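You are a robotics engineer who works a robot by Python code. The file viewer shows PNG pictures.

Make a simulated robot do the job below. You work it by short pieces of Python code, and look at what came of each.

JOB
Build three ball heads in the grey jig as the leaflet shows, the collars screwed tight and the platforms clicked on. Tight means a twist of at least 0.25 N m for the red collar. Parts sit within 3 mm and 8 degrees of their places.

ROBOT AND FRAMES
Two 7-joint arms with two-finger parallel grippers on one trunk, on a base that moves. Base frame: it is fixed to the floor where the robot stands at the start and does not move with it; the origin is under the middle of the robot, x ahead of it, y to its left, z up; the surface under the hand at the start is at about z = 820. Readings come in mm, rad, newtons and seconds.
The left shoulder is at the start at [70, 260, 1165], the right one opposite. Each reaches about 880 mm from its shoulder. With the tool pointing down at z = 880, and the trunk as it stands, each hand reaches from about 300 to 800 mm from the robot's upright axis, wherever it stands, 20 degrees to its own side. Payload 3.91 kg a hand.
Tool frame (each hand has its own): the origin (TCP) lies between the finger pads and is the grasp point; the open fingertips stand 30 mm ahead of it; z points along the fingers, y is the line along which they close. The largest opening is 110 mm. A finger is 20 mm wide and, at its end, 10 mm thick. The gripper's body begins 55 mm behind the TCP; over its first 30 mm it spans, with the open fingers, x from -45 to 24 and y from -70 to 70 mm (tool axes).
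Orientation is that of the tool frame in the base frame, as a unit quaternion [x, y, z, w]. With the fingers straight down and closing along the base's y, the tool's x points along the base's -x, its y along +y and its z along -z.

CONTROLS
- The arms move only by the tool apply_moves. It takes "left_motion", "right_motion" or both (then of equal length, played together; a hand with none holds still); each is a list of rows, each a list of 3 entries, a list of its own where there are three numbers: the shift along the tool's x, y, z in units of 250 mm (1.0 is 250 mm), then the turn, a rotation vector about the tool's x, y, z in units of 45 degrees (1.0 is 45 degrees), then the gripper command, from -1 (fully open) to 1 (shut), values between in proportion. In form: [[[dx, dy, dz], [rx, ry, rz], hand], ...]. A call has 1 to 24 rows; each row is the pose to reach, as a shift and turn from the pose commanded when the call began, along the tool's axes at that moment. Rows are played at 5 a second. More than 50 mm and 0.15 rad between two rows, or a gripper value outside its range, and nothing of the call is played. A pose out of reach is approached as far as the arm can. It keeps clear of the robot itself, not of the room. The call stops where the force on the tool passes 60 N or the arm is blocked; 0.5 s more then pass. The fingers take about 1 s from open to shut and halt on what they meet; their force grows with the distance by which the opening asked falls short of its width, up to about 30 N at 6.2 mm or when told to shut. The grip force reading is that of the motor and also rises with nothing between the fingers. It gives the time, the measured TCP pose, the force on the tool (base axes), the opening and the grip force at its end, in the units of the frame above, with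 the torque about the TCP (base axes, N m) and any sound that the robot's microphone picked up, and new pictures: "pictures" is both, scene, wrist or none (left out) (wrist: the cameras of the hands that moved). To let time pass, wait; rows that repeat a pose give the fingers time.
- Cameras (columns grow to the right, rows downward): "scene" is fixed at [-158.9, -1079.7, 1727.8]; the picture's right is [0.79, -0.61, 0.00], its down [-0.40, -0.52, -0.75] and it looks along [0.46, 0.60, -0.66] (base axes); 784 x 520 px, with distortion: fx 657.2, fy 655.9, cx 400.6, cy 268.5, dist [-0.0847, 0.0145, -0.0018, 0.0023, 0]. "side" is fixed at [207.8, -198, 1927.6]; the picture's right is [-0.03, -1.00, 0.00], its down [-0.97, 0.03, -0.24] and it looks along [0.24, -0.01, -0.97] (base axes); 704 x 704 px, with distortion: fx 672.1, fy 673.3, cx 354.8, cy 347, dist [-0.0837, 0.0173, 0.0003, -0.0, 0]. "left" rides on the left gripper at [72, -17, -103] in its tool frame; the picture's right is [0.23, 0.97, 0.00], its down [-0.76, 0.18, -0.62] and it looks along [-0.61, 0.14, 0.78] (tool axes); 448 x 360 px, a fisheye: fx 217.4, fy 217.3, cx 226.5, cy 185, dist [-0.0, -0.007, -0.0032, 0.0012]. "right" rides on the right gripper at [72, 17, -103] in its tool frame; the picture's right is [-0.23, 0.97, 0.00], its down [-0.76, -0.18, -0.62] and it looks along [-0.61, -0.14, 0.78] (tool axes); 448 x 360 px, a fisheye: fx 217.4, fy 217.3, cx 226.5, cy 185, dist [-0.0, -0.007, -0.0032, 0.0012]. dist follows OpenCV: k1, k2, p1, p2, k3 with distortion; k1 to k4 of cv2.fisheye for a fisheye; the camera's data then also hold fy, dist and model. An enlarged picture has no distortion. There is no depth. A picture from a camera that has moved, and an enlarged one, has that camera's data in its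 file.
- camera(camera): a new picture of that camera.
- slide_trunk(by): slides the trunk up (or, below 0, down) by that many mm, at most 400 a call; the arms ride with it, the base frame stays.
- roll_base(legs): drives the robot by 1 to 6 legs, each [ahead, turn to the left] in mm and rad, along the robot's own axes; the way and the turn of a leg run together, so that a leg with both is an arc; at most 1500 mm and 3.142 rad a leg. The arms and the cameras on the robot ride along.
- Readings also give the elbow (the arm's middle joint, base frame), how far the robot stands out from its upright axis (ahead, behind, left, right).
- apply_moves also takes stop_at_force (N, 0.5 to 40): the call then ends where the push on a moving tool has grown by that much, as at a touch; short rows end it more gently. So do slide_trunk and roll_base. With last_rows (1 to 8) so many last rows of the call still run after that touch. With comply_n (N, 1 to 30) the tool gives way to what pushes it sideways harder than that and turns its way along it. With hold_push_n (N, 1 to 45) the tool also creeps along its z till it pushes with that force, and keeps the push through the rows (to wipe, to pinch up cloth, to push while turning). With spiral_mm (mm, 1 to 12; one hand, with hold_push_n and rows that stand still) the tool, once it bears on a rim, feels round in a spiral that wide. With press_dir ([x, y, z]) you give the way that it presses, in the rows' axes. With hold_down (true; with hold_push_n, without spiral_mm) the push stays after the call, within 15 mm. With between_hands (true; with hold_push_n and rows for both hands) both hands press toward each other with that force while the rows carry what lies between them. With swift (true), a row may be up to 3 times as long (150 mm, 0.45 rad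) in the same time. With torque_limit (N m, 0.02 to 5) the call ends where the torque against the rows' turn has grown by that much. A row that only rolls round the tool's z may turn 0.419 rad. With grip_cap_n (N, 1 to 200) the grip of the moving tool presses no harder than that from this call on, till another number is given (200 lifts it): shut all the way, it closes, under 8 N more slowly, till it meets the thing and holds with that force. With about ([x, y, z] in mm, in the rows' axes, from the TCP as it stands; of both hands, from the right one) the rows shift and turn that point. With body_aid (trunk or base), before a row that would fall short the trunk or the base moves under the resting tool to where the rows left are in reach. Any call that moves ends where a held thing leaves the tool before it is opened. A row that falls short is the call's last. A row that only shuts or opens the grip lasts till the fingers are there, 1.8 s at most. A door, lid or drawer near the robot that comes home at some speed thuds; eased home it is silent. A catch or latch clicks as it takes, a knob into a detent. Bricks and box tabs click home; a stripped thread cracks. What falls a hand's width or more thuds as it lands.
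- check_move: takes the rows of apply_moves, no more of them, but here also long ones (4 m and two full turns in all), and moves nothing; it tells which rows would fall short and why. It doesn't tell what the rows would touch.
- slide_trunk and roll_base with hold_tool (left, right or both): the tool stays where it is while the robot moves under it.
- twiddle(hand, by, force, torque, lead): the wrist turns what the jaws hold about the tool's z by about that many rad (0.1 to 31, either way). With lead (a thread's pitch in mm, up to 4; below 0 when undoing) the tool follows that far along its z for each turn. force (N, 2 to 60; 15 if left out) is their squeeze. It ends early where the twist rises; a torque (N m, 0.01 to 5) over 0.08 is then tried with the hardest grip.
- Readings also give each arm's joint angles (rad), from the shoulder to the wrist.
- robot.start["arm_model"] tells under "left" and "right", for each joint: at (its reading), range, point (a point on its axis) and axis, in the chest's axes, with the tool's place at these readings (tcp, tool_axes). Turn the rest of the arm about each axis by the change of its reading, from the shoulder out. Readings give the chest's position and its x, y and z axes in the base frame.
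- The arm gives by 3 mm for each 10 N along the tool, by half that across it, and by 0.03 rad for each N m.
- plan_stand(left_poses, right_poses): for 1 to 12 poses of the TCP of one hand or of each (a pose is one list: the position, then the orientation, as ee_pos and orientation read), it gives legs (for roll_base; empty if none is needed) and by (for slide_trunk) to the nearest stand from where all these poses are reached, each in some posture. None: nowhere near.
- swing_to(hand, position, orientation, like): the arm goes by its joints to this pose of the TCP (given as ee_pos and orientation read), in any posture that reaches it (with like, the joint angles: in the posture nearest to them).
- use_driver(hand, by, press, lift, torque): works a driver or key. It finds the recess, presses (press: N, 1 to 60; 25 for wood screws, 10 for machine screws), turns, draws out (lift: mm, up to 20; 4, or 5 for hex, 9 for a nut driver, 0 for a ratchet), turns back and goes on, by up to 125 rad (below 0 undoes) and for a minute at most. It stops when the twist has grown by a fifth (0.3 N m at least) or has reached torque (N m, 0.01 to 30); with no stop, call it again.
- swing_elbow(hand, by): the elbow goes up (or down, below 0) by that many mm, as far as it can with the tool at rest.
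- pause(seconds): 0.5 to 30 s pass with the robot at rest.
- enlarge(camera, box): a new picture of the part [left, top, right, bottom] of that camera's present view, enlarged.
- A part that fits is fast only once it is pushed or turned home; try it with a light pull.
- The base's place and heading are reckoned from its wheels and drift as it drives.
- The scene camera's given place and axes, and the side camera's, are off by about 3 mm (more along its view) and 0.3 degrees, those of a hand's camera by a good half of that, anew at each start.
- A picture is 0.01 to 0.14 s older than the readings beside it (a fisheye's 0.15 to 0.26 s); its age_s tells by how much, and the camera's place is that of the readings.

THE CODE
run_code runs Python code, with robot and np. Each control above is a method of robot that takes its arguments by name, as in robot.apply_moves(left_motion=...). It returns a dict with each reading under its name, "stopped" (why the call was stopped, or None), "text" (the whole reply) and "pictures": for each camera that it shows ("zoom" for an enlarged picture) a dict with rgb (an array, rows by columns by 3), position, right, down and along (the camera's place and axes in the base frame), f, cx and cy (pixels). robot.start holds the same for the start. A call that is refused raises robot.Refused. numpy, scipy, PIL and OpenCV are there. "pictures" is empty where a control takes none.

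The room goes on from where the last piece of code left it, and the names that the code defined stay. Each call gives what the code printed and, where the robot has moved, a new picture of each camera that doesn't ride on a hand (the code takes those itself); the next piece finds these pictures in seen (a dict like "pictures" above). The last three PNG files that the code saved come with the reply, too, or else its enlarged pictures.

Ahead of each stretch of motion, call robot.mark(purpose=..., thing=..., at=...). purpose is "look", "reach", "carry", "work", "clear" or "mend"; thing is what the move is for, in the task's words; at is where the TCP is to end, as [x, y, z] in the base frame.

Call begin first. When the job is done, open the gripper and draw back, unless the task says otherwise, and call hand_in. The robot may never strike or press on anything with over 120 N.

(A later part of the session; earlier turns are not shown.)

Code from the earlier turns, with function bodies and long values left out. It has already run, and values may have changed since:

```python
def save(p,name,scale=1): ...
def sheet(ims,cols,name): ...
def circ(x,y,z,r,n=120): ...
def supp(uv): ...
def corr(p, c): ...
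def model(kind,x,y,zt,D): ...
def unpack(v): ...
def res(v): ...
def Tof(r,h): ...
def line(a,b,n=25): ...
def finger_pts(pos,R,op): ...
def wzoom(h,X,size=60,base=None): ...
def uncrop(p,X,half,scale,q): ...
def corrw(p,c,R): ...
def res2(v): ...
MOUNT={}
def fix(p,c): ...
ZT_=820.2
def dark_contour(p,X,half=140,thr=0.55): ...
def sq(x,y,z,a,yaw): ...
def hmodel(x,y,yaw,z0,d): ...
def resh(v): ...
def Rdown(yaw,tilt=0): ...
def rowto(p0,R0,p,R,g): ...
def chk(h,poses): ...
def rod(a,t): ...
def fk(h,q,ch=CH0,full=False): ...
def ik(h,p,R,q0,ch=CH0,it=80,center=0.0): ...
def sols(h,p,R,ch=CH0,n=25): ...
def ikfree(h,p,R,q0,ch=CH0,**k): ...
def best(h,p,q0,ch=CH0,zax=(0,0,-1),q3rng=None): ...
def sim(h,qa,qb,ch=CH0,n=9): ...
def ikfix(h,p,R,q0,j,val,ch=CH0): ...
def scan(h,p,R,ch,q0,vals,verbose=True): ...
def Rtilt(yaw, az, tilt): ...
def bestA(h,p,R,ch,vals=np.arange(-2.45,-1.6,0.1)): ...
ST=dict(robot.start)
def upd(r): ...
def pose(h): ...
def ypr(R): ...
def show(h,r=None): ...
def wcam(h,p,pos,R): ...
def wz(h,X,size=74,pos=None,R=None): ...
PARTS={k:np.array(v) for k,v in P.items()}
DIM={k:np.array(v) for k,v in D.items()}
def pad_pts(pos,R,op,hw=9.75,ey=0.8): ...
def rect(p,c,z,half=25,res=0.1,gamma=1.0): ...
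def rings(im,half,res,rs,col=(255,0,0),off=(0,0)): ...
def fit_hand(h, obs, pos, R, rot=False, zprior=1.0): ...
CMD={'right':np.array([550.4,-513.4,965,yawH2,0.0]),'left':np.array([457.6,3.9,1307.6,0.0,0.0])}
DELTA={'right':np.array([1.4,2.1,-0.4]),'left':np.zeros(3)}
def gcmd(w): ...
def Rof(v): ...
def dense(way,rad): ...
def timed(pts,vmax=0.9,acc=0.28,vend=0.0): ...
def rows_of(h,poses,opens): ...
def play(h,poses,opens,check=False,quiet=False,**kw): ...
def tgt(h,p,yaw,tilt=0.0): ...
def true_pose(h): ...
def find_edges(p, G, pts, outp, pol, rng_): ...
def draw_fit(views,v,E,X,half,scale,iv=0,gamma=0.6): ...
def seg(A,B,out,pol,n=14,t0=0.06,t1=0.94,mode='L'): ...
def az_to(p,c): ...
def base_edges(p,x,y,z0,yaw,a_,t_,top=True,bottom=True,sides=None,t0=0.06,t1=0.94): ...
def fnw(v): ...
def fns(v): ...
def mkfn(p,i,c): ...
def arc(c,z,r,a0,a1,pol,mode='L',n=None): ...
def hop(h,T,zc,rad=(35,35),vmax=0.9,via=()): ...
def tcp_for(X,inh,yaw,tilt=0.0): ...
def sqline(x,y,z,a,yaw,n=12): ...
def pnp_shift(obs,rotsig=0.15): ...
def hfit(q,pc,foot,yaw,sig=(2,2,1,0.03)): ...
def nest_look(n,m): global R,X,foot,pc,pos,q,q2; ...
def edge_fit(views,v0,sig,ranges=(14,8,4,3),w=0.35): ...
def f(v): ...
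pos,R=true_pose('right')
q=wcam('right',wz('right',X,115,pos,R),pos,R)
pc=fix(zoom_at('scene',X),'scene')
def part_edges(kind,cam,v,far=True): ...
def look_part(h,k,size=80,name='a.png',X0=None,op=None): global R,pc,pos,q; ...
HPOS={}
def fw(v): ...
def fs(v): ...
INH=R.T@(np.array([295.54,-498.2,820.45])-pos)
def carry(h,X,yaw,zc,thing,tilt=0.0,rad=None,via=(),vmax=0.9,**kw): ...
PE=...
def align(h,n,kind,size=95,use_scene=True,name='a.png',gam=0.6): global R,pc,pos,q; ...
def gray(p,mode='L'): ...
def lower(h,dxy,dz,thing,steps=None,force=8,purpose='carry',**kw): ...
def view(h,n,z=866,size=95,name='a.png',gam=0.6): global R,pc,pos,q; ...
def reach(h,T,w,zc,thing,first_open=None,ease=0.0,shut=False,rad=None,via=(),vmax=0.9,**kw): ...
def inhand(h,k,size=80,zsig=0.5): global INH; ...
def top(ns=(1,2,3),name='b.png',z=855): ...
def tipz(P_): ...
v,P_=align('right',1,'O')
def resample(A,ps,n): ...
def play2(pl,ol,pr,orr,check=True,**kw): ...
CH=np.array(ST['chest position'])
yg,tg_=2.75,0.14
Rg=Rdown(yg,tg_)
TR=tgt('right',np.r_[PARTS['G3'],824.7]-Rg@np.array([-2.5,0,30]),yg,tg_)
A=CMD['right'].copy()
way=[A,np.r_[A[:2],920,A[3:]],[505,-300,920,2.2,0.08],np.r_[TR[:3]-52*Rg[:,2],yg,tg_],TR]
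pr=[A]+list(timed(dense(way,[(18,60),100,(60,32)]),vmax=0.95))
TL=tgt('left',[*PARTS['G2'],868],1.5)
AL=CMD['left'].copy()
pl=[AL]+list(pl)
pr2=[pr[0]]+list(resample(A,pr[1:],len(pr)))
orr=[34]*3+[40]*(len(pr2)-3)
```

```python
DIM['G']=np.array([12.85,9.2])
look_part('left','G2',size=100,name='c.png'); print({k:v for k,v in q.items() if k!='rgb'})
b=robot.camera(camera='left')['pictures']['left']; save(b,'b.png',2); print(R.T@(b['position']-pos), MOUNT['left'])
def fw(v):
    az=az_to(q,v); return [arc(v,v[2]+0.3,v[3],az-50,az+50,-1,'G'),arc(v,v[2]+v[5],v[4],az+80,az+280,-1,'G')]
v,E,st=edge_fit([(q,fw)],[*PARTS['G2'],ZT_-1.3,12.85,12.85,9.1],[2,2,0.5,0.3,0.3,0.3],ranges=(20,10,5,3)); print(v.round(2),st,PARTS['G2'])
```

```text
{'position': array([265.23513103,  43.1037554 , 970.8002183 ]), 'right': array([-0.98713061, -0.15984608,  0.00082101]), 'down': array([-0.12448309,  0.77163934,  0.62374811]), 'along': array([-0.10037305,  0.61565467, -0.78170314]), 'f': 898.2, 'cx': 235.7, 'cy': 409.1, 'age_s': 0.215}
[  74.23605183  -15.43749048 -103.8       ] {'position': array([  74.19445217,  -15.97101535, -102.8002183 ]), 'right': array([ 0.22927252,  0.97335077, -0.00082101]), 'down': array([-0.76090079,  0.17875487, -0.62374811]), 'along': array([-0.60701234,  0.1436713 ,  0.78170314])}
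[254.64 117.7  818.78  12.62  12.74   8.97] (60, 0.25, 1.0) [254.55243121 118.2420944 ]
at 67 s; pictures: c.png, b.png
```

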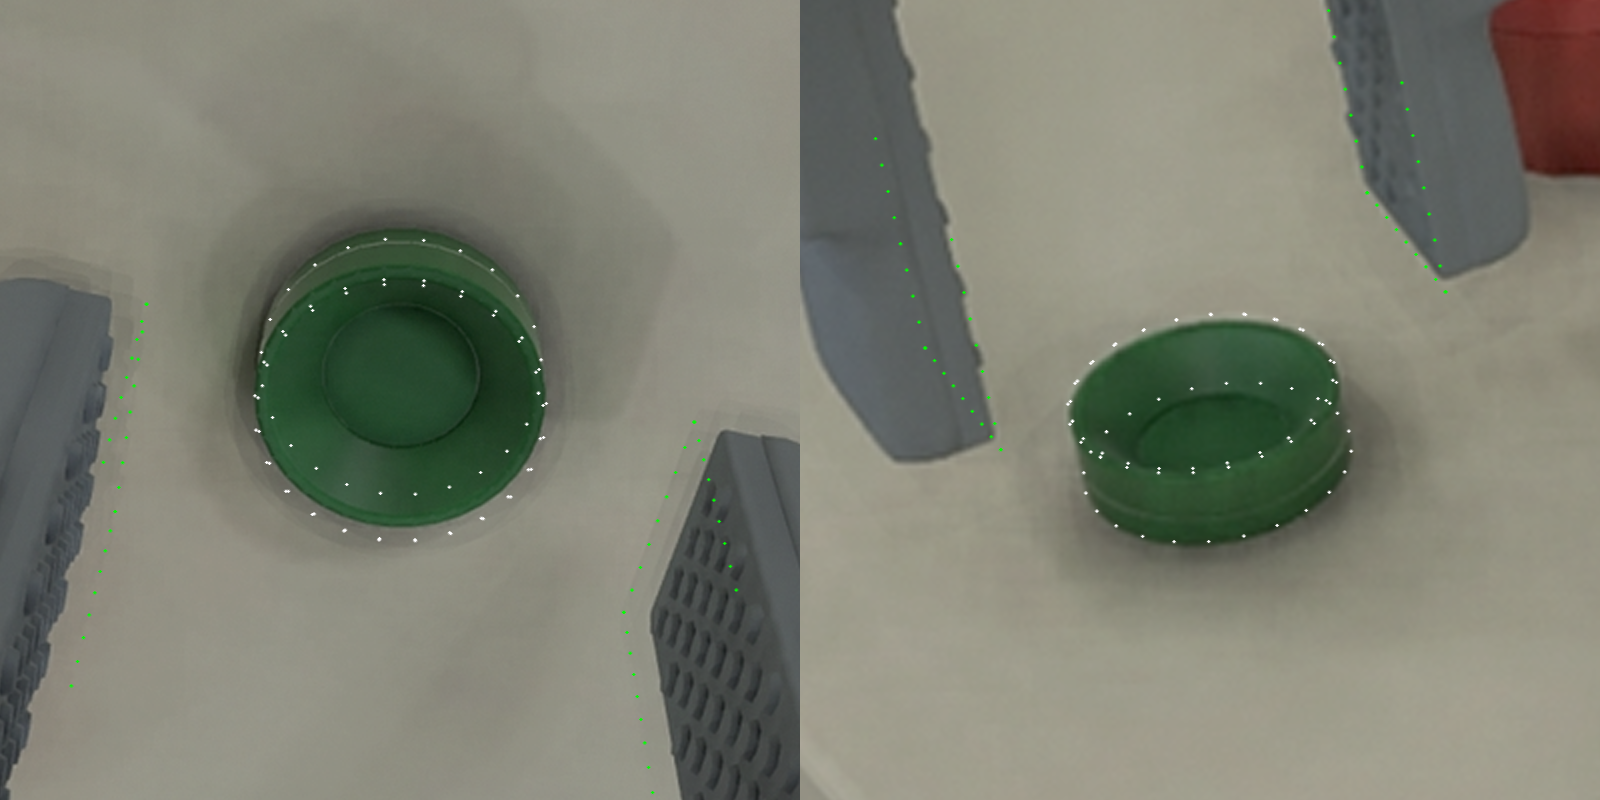

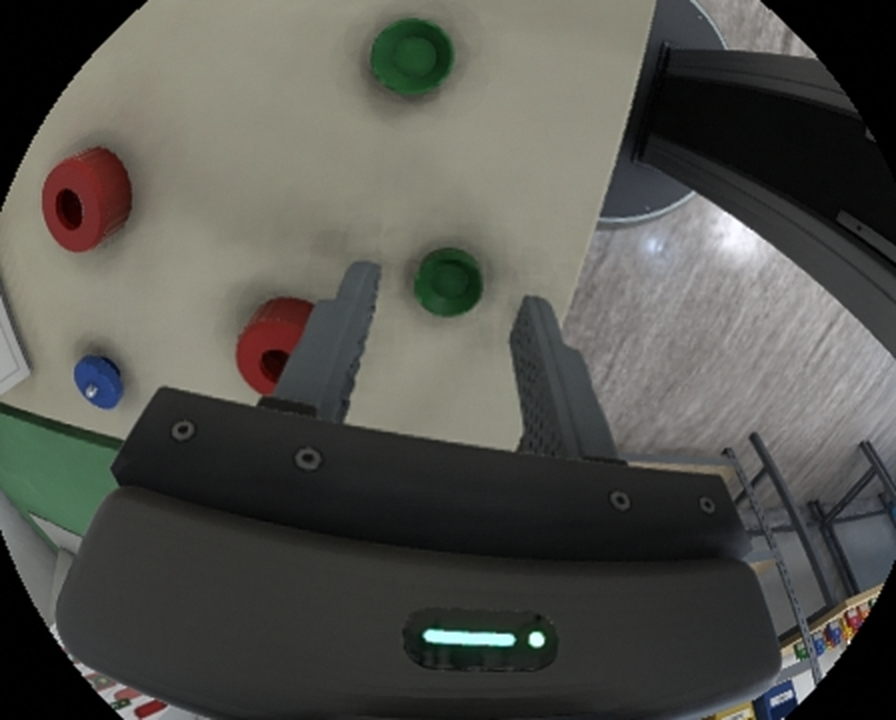

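```python
DIM['G']=np.array([12.7,9.0])
PE['G']=dict(w=lambda v,az:[arc(v,v[2]+0.3,12.65,az-50,az+50,-1,'G'),arc(v,v[2]+8.95,12.72,az+125,az+235,-1,'G')],
             s=lambda v,az:[arc(v,v[2]+0.3,12.65,az-20,az+70,-1,'G'),arc(v,v[2]+8.95,12.65,az+135,az+200,-1,'G')])
DELTA['left']=DELTA['left']+[-0.1,0.5,1.3]
inhand('right','G3',zsig=0.8)
TL=tgt('left',[*PARTS['G2'],854.4],1.5); AL=CMD['left'].copy()
pl=[AL+(TL-AL)*f_ for f_ in (0.35,0.8,1,1)]
robot.mark(purpose='reach',thing='green seats',at=(TL[:3]+DELTA['left']).round(1).tolist())
r=play2(pl,[38,38,38,0],[CMD['right']]*4,[40,40,40,0],grip_cap_n=14)
inhand('right','G3',zsig=0.8); INH_R=INH.copy(); import shutil; shutil.copy('a.png','b.png')
inhand('left','G2',zsig=0.8); INH_L=INH.copy()
```

```text
in hand [-2.46 -0.33 34.3 ] (42, 0.19, 1.0)
left t 69.5 p [253.5 116.7 854.4] yaw/lean (1.4973, array([0.0015, 0.0014])) F [0.2, 0.5, 0.4] T [-0.01, 0.01, 0.03] op 24.8 gf 12.2 q [ 1.37  0.02 -2.26  2.28 -1.14 -0.6  -1.01] chest z 1301.3 stopped None
  >> left joints allow a turn about the tool's z of: [1.92, -4.014] | right joints allow a turn about the tool's z of: [3.665, -2.618]
right t 69.5 p [ 701.1 -366.   854. ] yaw/lean (2.7499, array([ 0.1281, -0.0519])) F [-0.5, 0.1, -0.2] T [-0.01, 0.02, 0.02] op 25.4 gf 11.8 q [ 1.34  0.19 -2.39  0.36 -0.83  0.55 -0.62] chest z 1301.3 stopped None
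read-cmd [-0.2 -0.5  1.3] [ 0.1 -0.1 -0.2]
in hand [-2.08 -0.05 34.  ] (42, 0.4, 0.98)
in hand [-0.26 -0.05 33.71] (42, 0.27, 1.0)
at 69 s; pictures: scene, side, b.png, a.png
```

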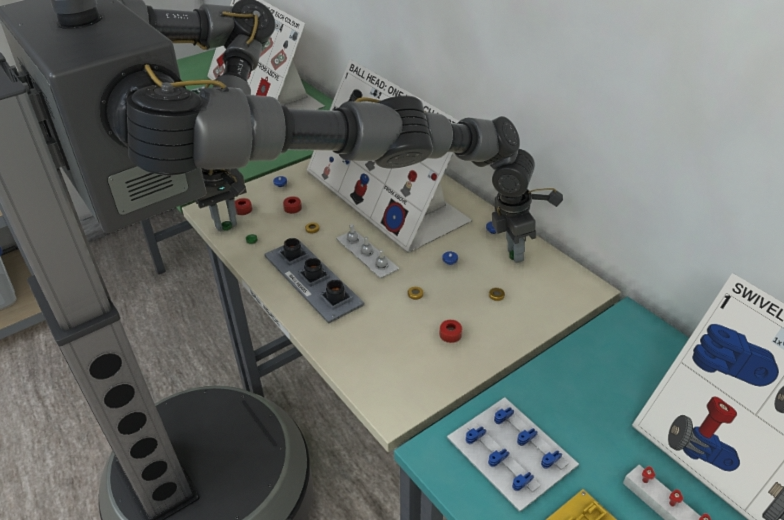

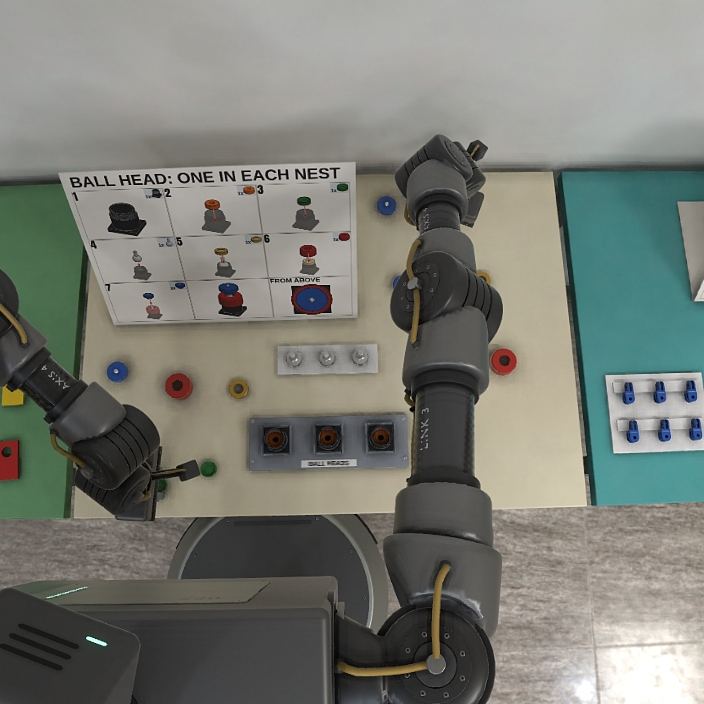

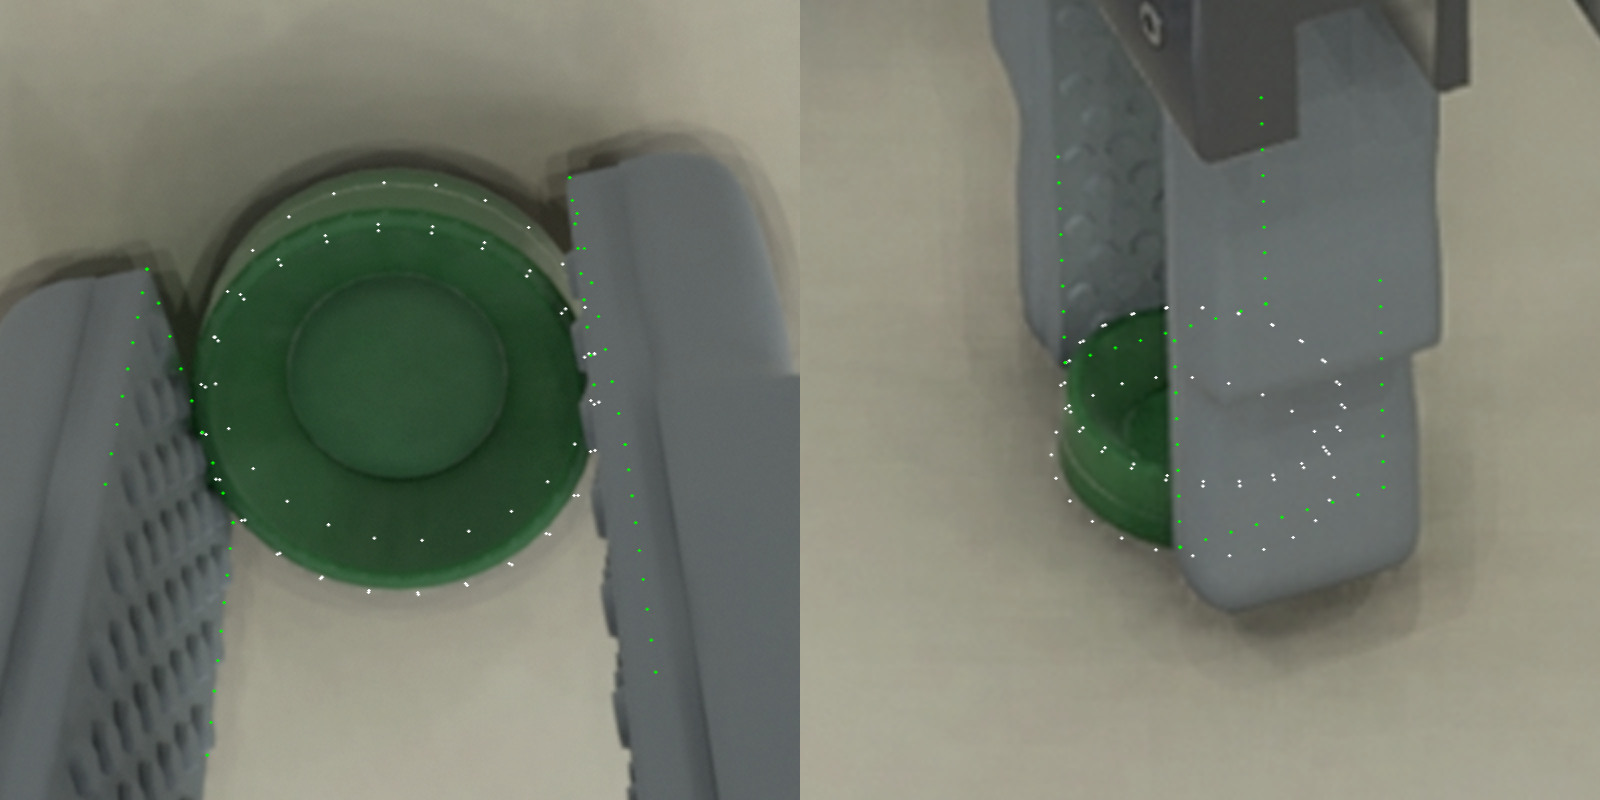

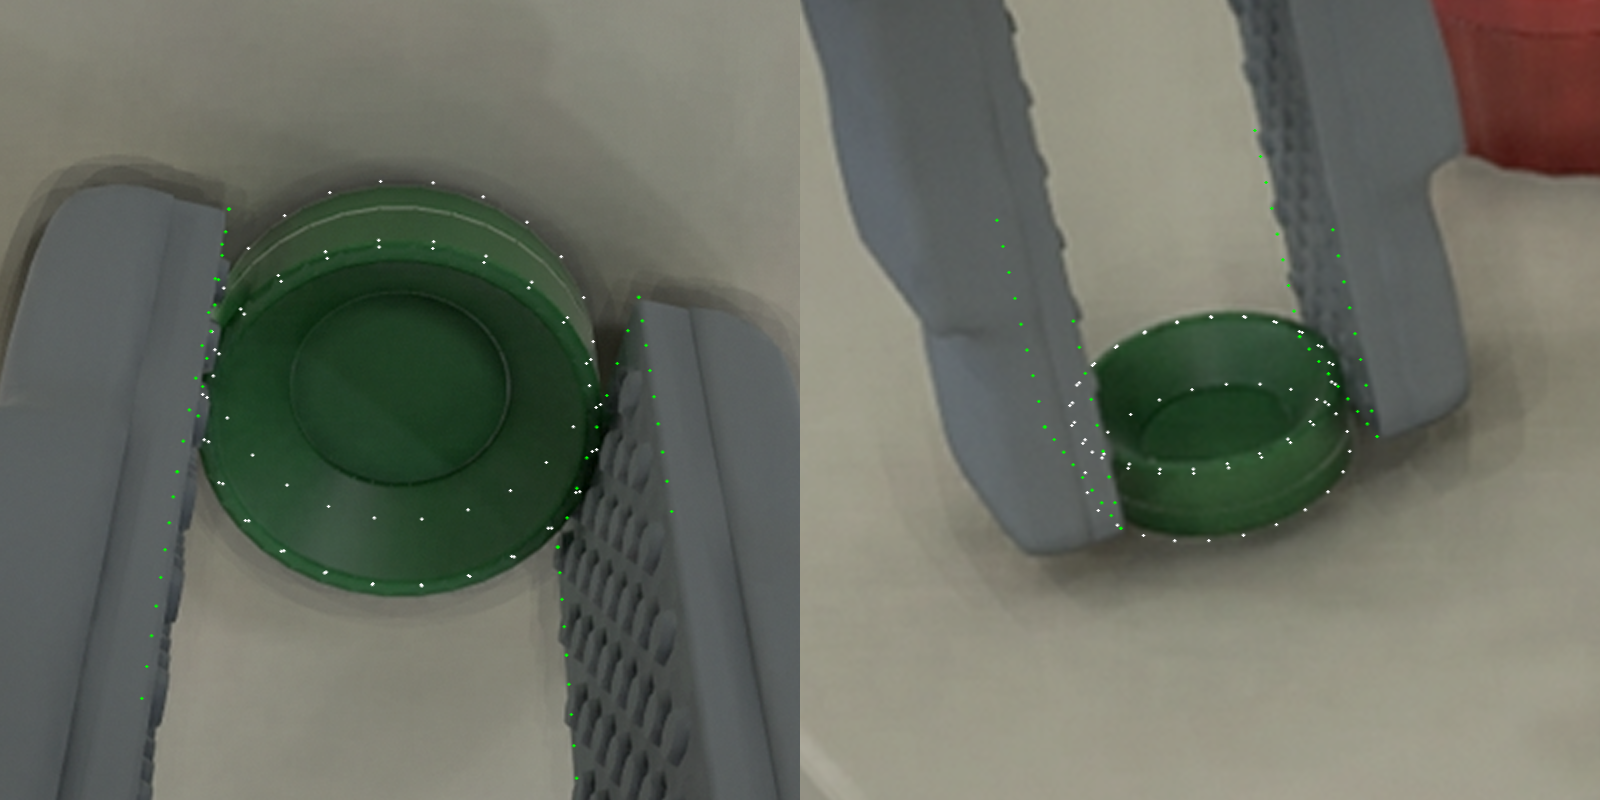

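```python
INH=INH_L.copy()
r=carry('left',[*HPOS[1],869.5],1.5,916,'green seat',rad=((40,60),(45,10)))
v,P_=align('left',1,'G')
```

```text
left t 72.1 p [321.4 -75.9 902.5] yaw/lean (1.4986, array([-0.0028,  0.0001])) F [0.0, 0.4, 0.0] T [0.0, 0.05, -0.02] op 24.8 gf 11.3 q [ 1.5  -0.32 -2.02  1.77 -1.17 -0.15 -1.14] chest z 1302.3 stopped None
  >> left joints allow a turn about the tool's z of: [1.92, -4.189]
   rows 11 read-cmd [ 0.6 -0.   0.6]
hand off [ 0.2   1.21 -0.93] in-hand [ 0.04 -0.07 -0.06] (115, 0.3, 0.83) part [322.  -73.5 868.5] need [-0.24 -1.14]
at 72 s; pictures: scene, side, a.png
```

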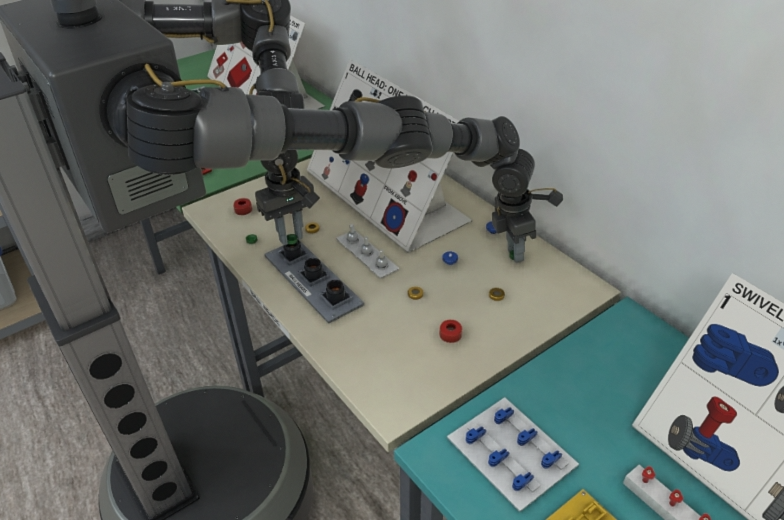

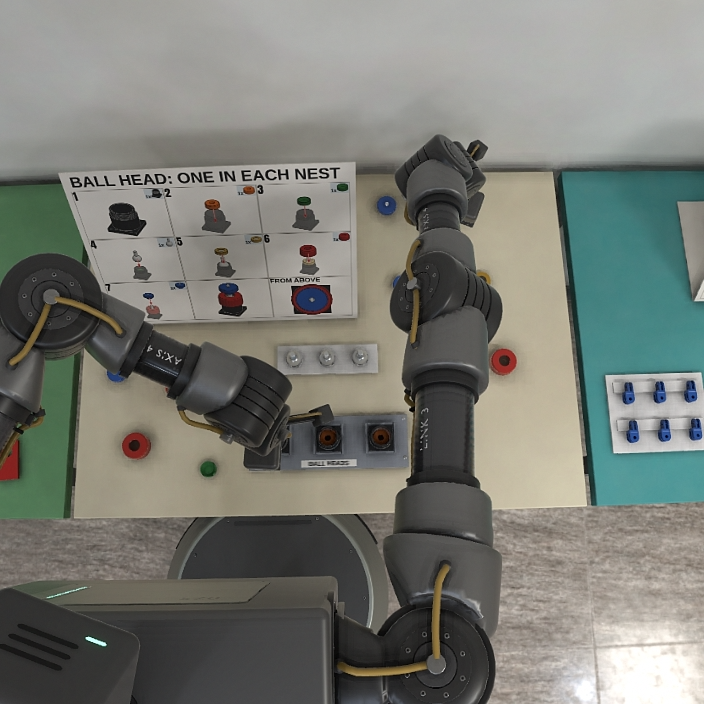

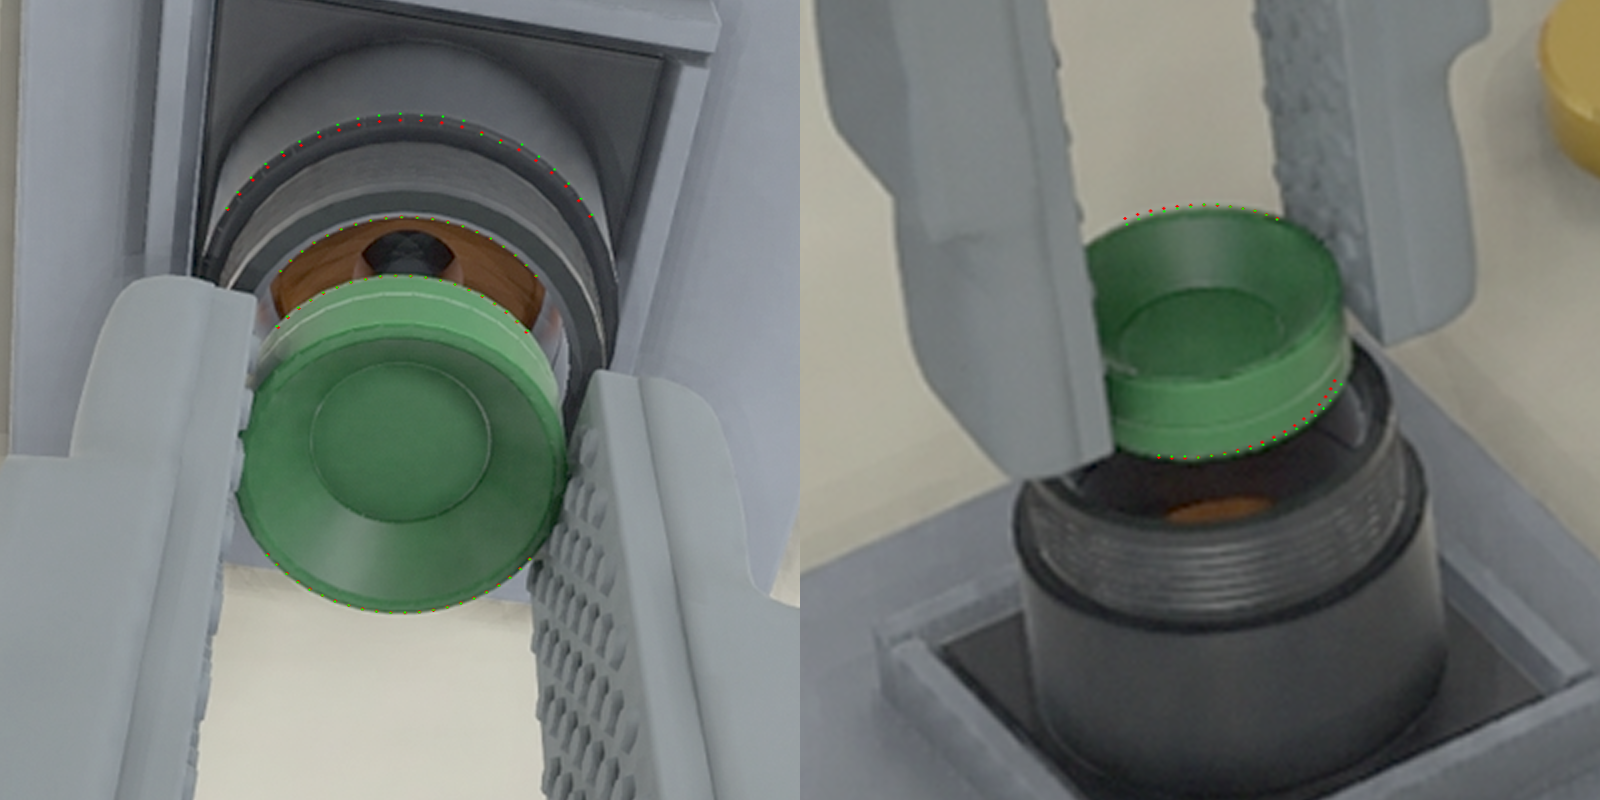

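```python
r=lower('left',np.array([-0.35,-0.8]),tipz(P_)-864.3,'green seat')
view('left',1)
```

```text
left t 72.9 p [320.5 -76.2 893.7] yaw/lean (1.4986, array([-0.0015, -0.0014])) F [-0.5, 0.9, 0.5] T [0.02, -0.02, -0.01] op 24.8 gf 11.2 q [ 1.48 -0.32 -2.03  1.75 -1.16 -0.16 -1.15] chest z 1302.1 stopped None
  >> left joints allow a turn about the tool's z of: [1.92, -4.189]
   rows 2 read-cmd [ 0.1  0.5 -0.3]
at 73 s; pictures: scene, side, a.png
```

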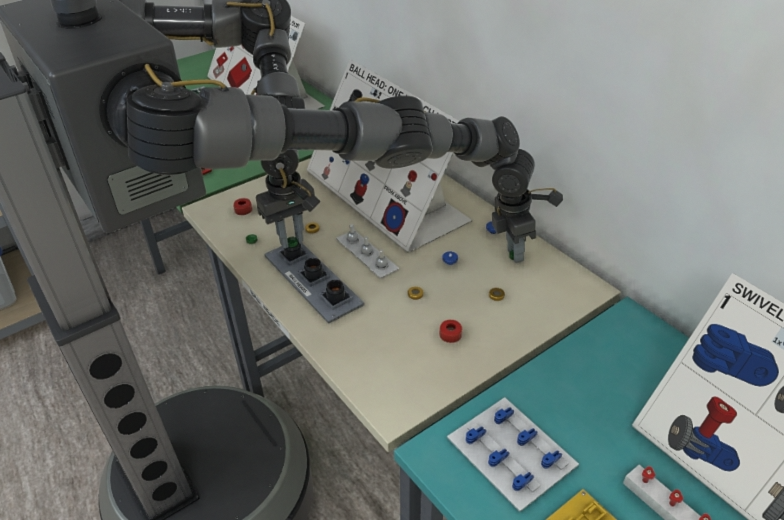

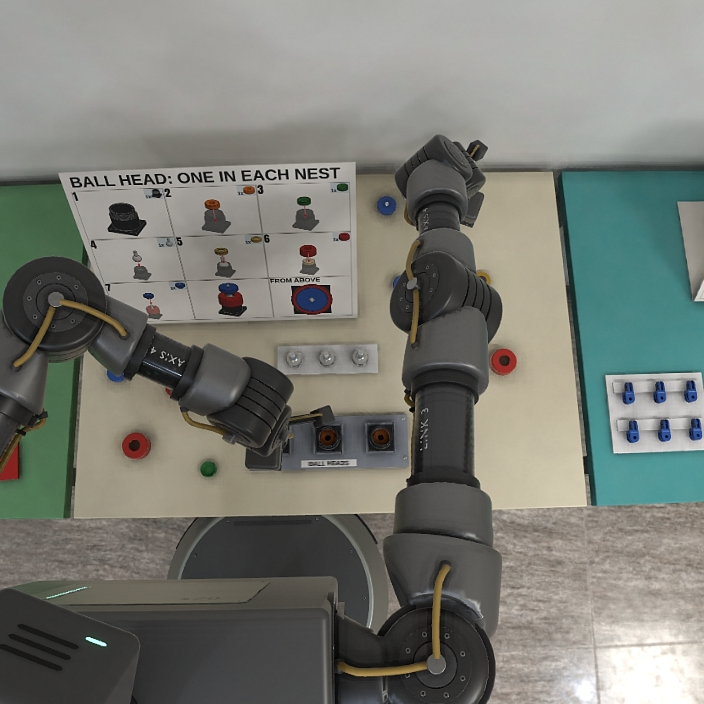

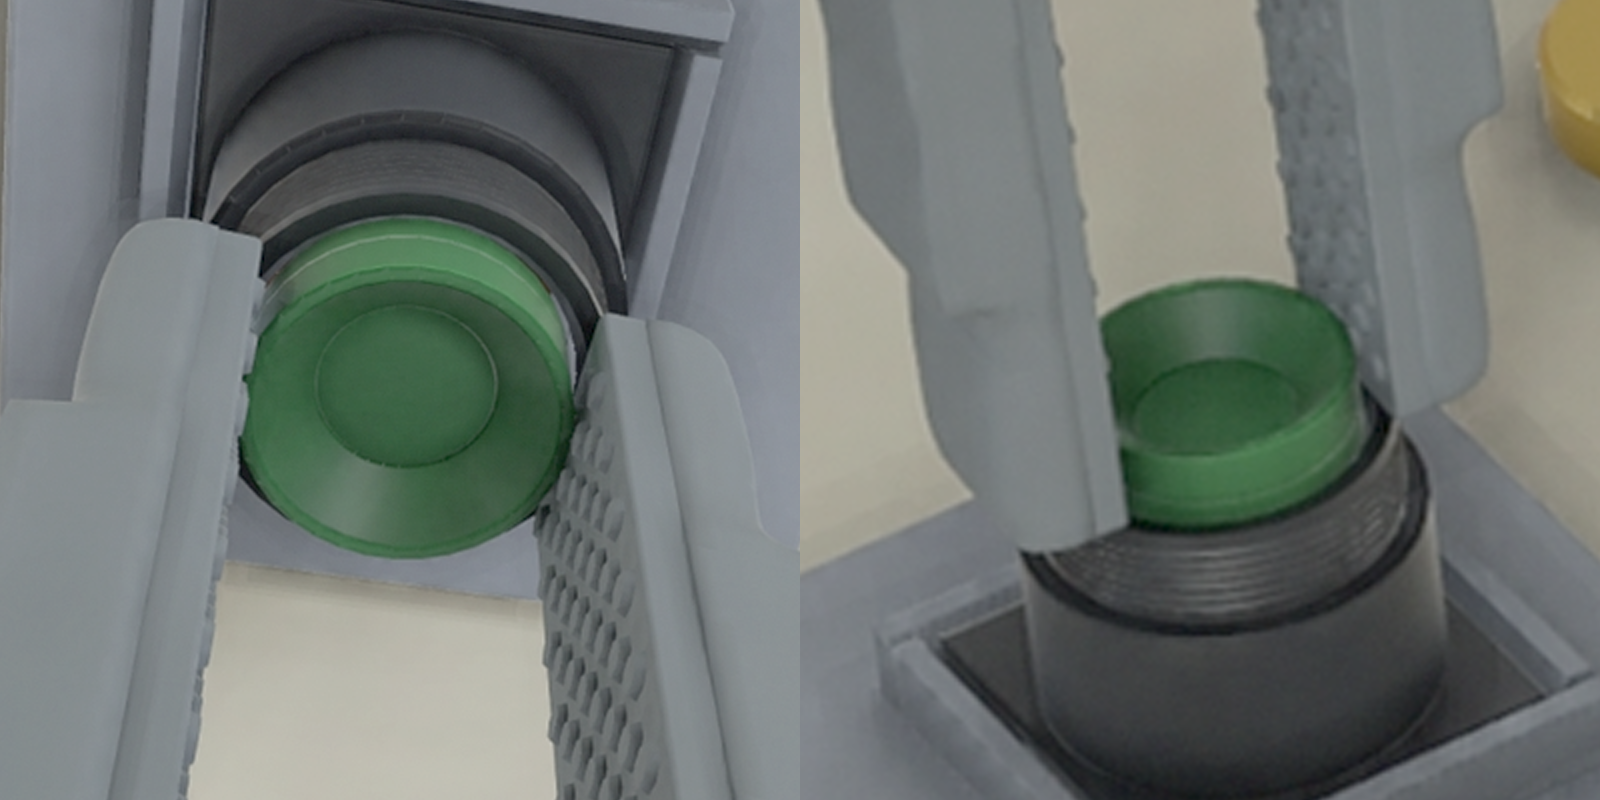

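```python
INH=INH_R.copy(); yN=1.55; tg_=0.14
TR=tgt('right',tcp_for([*HPOS[3],869.5],INH,yN,tg_),yN,tg_); A=CMD['right'].copy()
pr=list(timed(dense([A,A+[-10,3,62,0,0],np.r_[TR[:2],918,TR[3:]],TR],[(45,80),(50,11)]),vmax=0.9))
AL=CMD['left'].copy(); PARK=np.array([380,295,930,1.5,0])
pl=list(resample(AL,timed(dense([AL,np.r_[AL[:2],925,AL[3:]],PARK],[(20,60)]),vmax=0.9),len(pr)))
print(len(pr),np.array(pl)[:4].round(1))
robot.mark(purpose='carry',thing='green seat',at=(TR[:3]+DELTA['right']).round(1).tolist())
r=play2([AL]+pl,[34]*3+[56]*(len(pl)-2),[A]+pr,[0]*(len(pr)+1))
v,P_=align('right',3,'G'); top((1,2))
```

```text
14 [[320.4 -76.8 900.7   1.5   0. ]
 [321.1 -72.7 913.8   1.5   0. ]
 [324.  -54.5 922.4   1.5   0. ]
 [329.1 -22.3 925.5   1.5   0. ]]
left t 76.8 p [378.  295.6 930.8] yaw/lean (1.4958, array([-0.0029, -0.0027])) F [0.4, -0.1, 0.1] T [0.0, 0.0, -0.01] op 56.1 gf 0.1 q [ 1.66  0.76 -2.18  2.24 -1.08 -0.28 -1.82] chest z 1300.3 stopped None
  >> left joints allow a turn about the tool's z of: [1.222, -4.712] | right joints allow a turn about the tool's z of: [1.047, -4.887]
right t 76.8 p [ 318.9 -240.3  903.5] yaw/lean (1.5522, array([ 0.0001, -0.1396])) F [0.9, -0.5, -0.1] T [-0.01, 0.0, 0.02] op 25.4 gf 11.4 q [ 1.52  0.41 -2.2   2.36 -1.25 -0.43  1.93] chest z 1300.3 stopped None
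read-cmd [-2.   0.6  0.8] [-0.7  2.   0.6]
hand off [-1.01  1.76 -0.34] in-hand [-0.08 -0.05  0.07] (115, 0.38, 0.95) part [ 320.22 -242.72  869.23] need [ 1.08 -1.71]
at 77 s; pictures: scene, side, a.png, b.png
```

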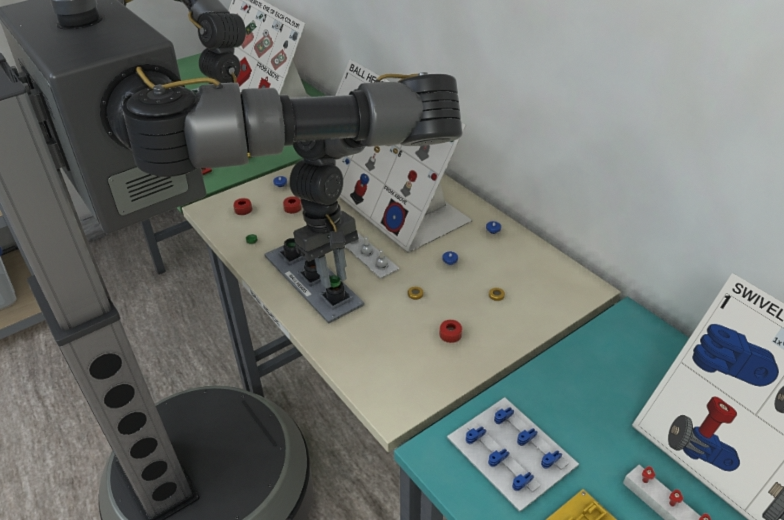

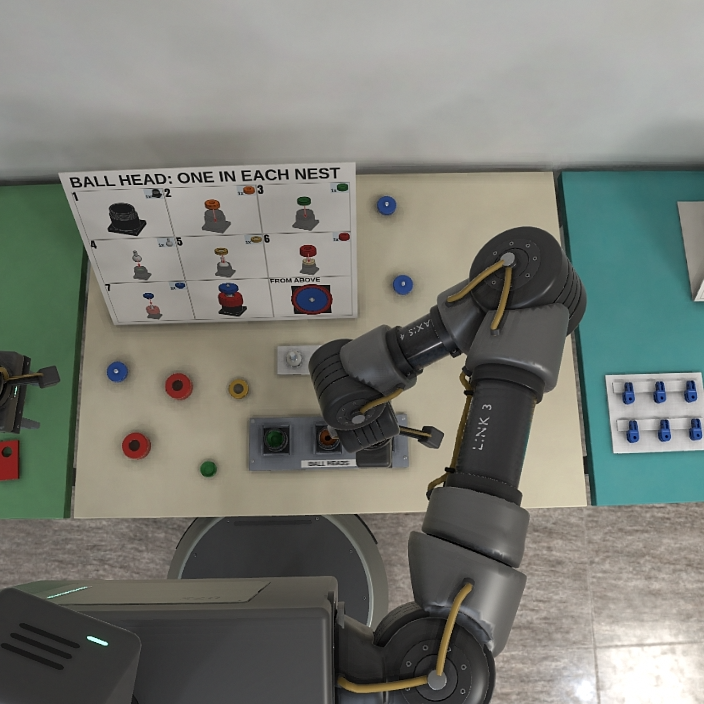

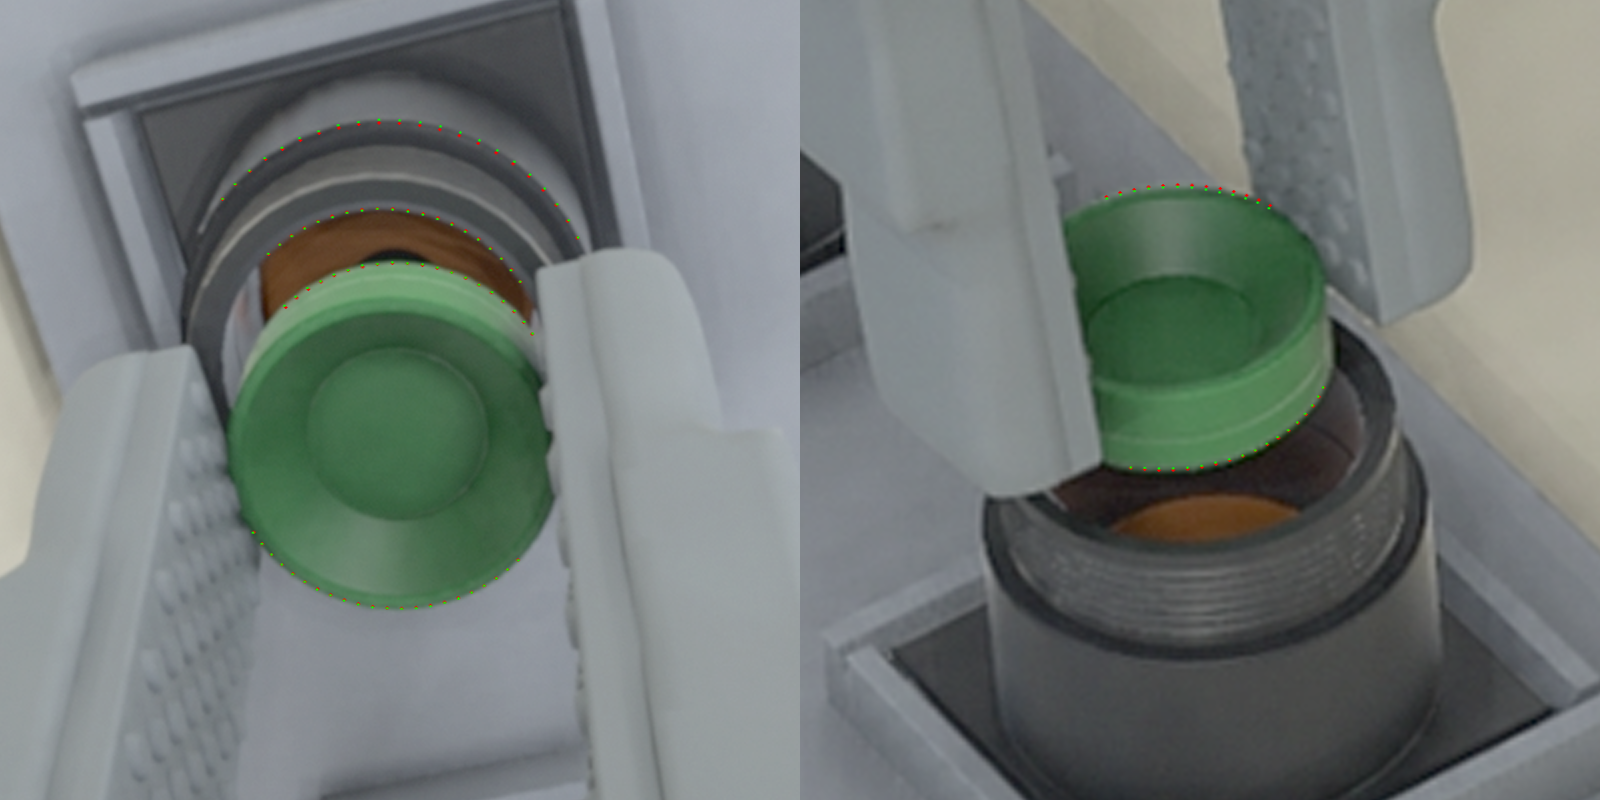

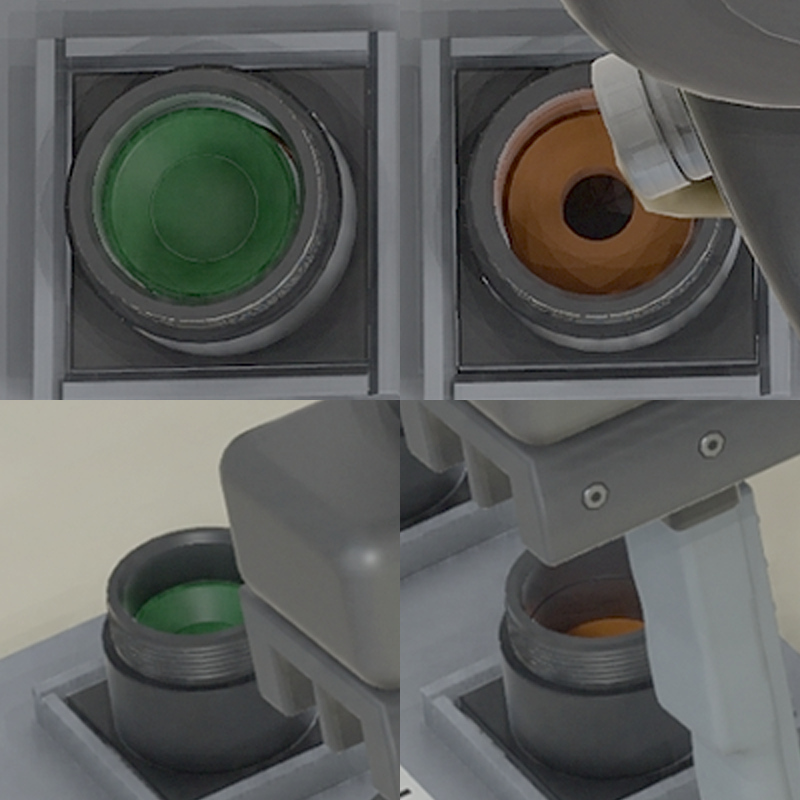

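```python
r=lower('right',np.array([1.0,-1.65]),8.0,'green seat',steps=[1.5,4.8,8.0])
view('right',3)
```

```text
right t 77.8 p [ 320.2 -243.6  895.5] yaw/lean (1.5522, array([ 0.0001, -0.1396])) F [0.8, -0.2, -0.3] T [0.04, -0.01, -0.01] op 25.4 gf 11.5 q [ 1.51  0.42 -2.21  2.34 -1.25 -0.45  1.9 ] chest z 1300.2 stopped None
  >> right joints allow a turn about the tool's z of: [1.047, -4.887]
   rows 3 read-cmd [-0.4  0.4  0.6]
at 78 s; pictures: scene, side, a.png
```

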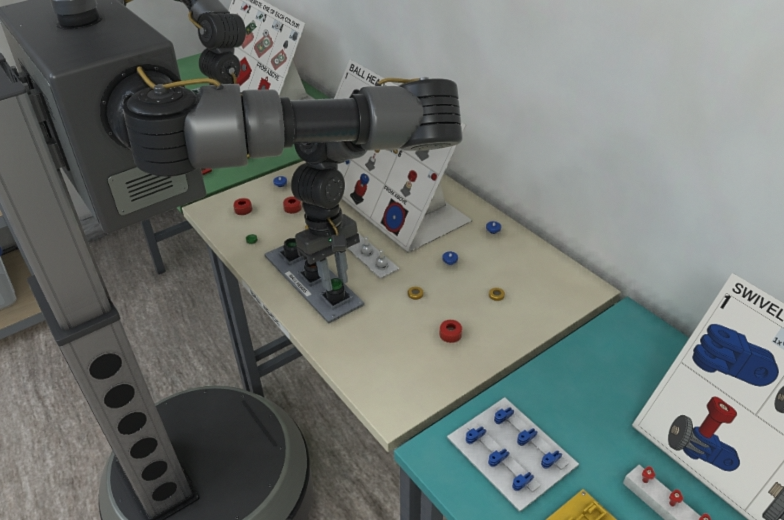

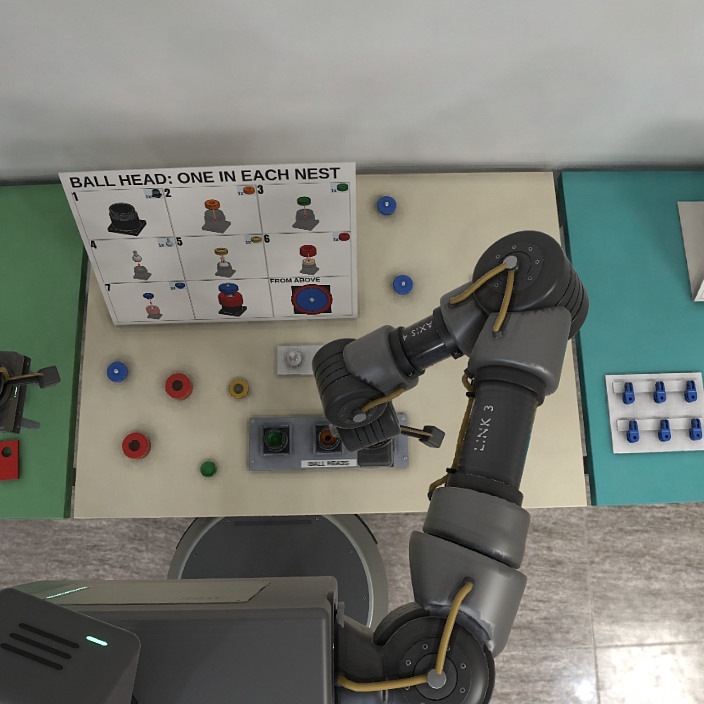

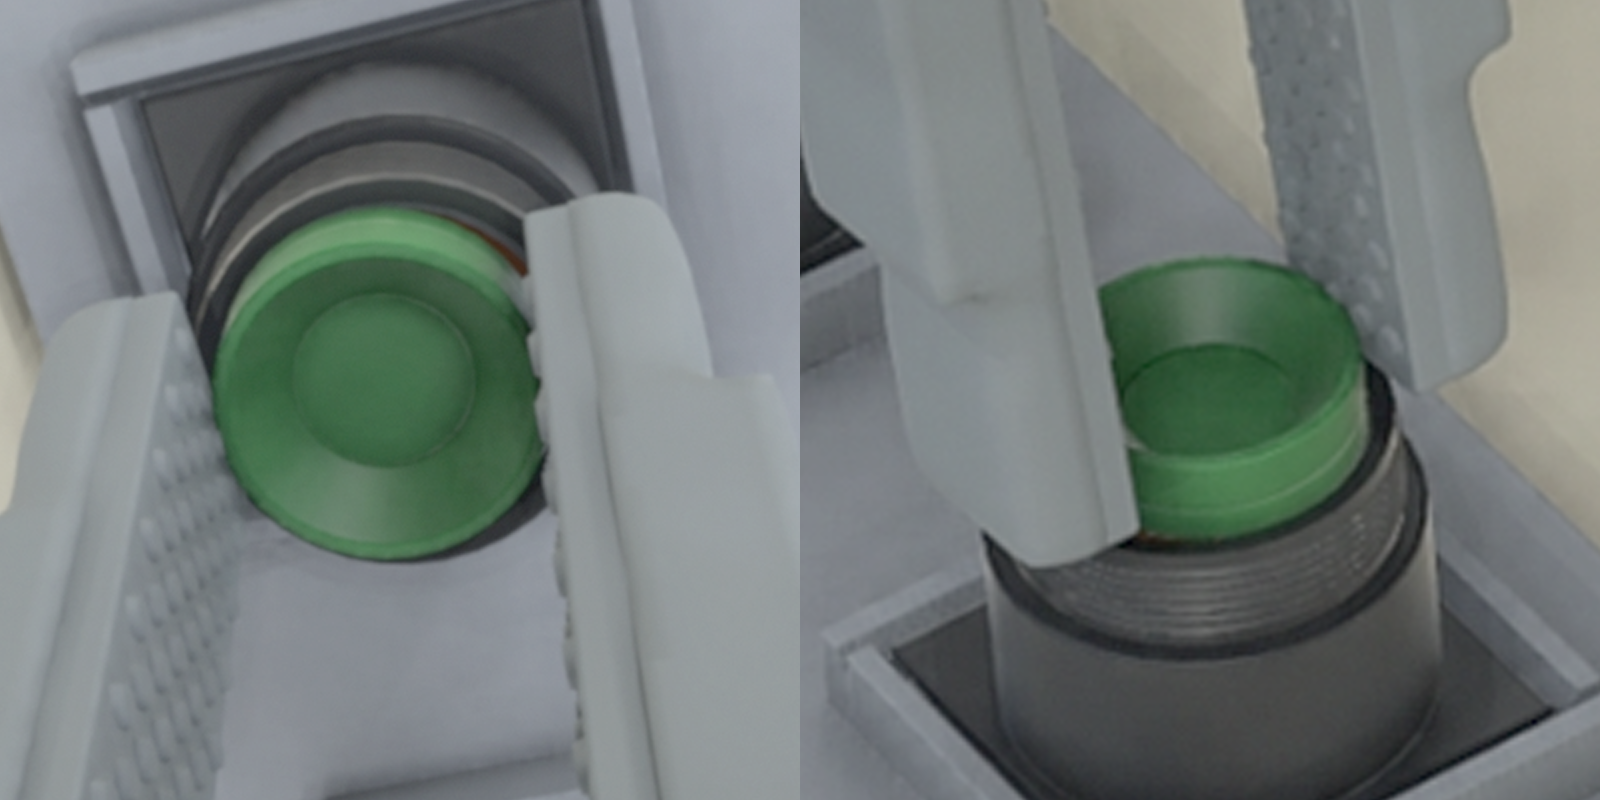

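```python
pos,R=true_pose('right'); part=pos+R@INH; H=HPOS[3]
def fw(v):
    hc=H-v[:2]; az=az_to(q,H); pp=part+v[3:6]
    return [arc(hc,854.5-v[2],18.45,az-55,az+55,1),arc(pp,pp[2]+8.95,12.72,az+125,az+235,-1,'G'),arc(pp,pp[2]+0.3,12.65,az+5,az+50,-1,'G')]
def fs(v):
    pp=part+v[3:6]+v[:3]; az=az_to(pc,part); return [arc(pp,pp[2]+8.95,12.65,az+125,az+205,-1,'G'),arc(pp,pp[2]+3,12.65,az+75,az+100,-1,'G')]
vw=[(q,fw),(pc,fs)]
v,E,st=edge_fit(vw,np.zeros(6),[1.5,1.5,1.2,0.2,0.2,0.2],ranges=(12,7,4,3)); P_=part+v[:3]+v[3:]; print(v.round(2),st,P_.round(2),(H-P_[:2]).round(2))
X=np.r_[H,866]; sheet([draw_fit(vw,v,E,X,200,2,0),draw_fit(vw,v,E,X,100,4,1)],2,'a.png')
```

```text
[0.01 0.72 0.27 0.   0.08 0.06] (74, 0.59, 0.93) [ 322.32 -245.27  861.83] [-1.02  0.85]
at 78 s; pictures: a.png
```

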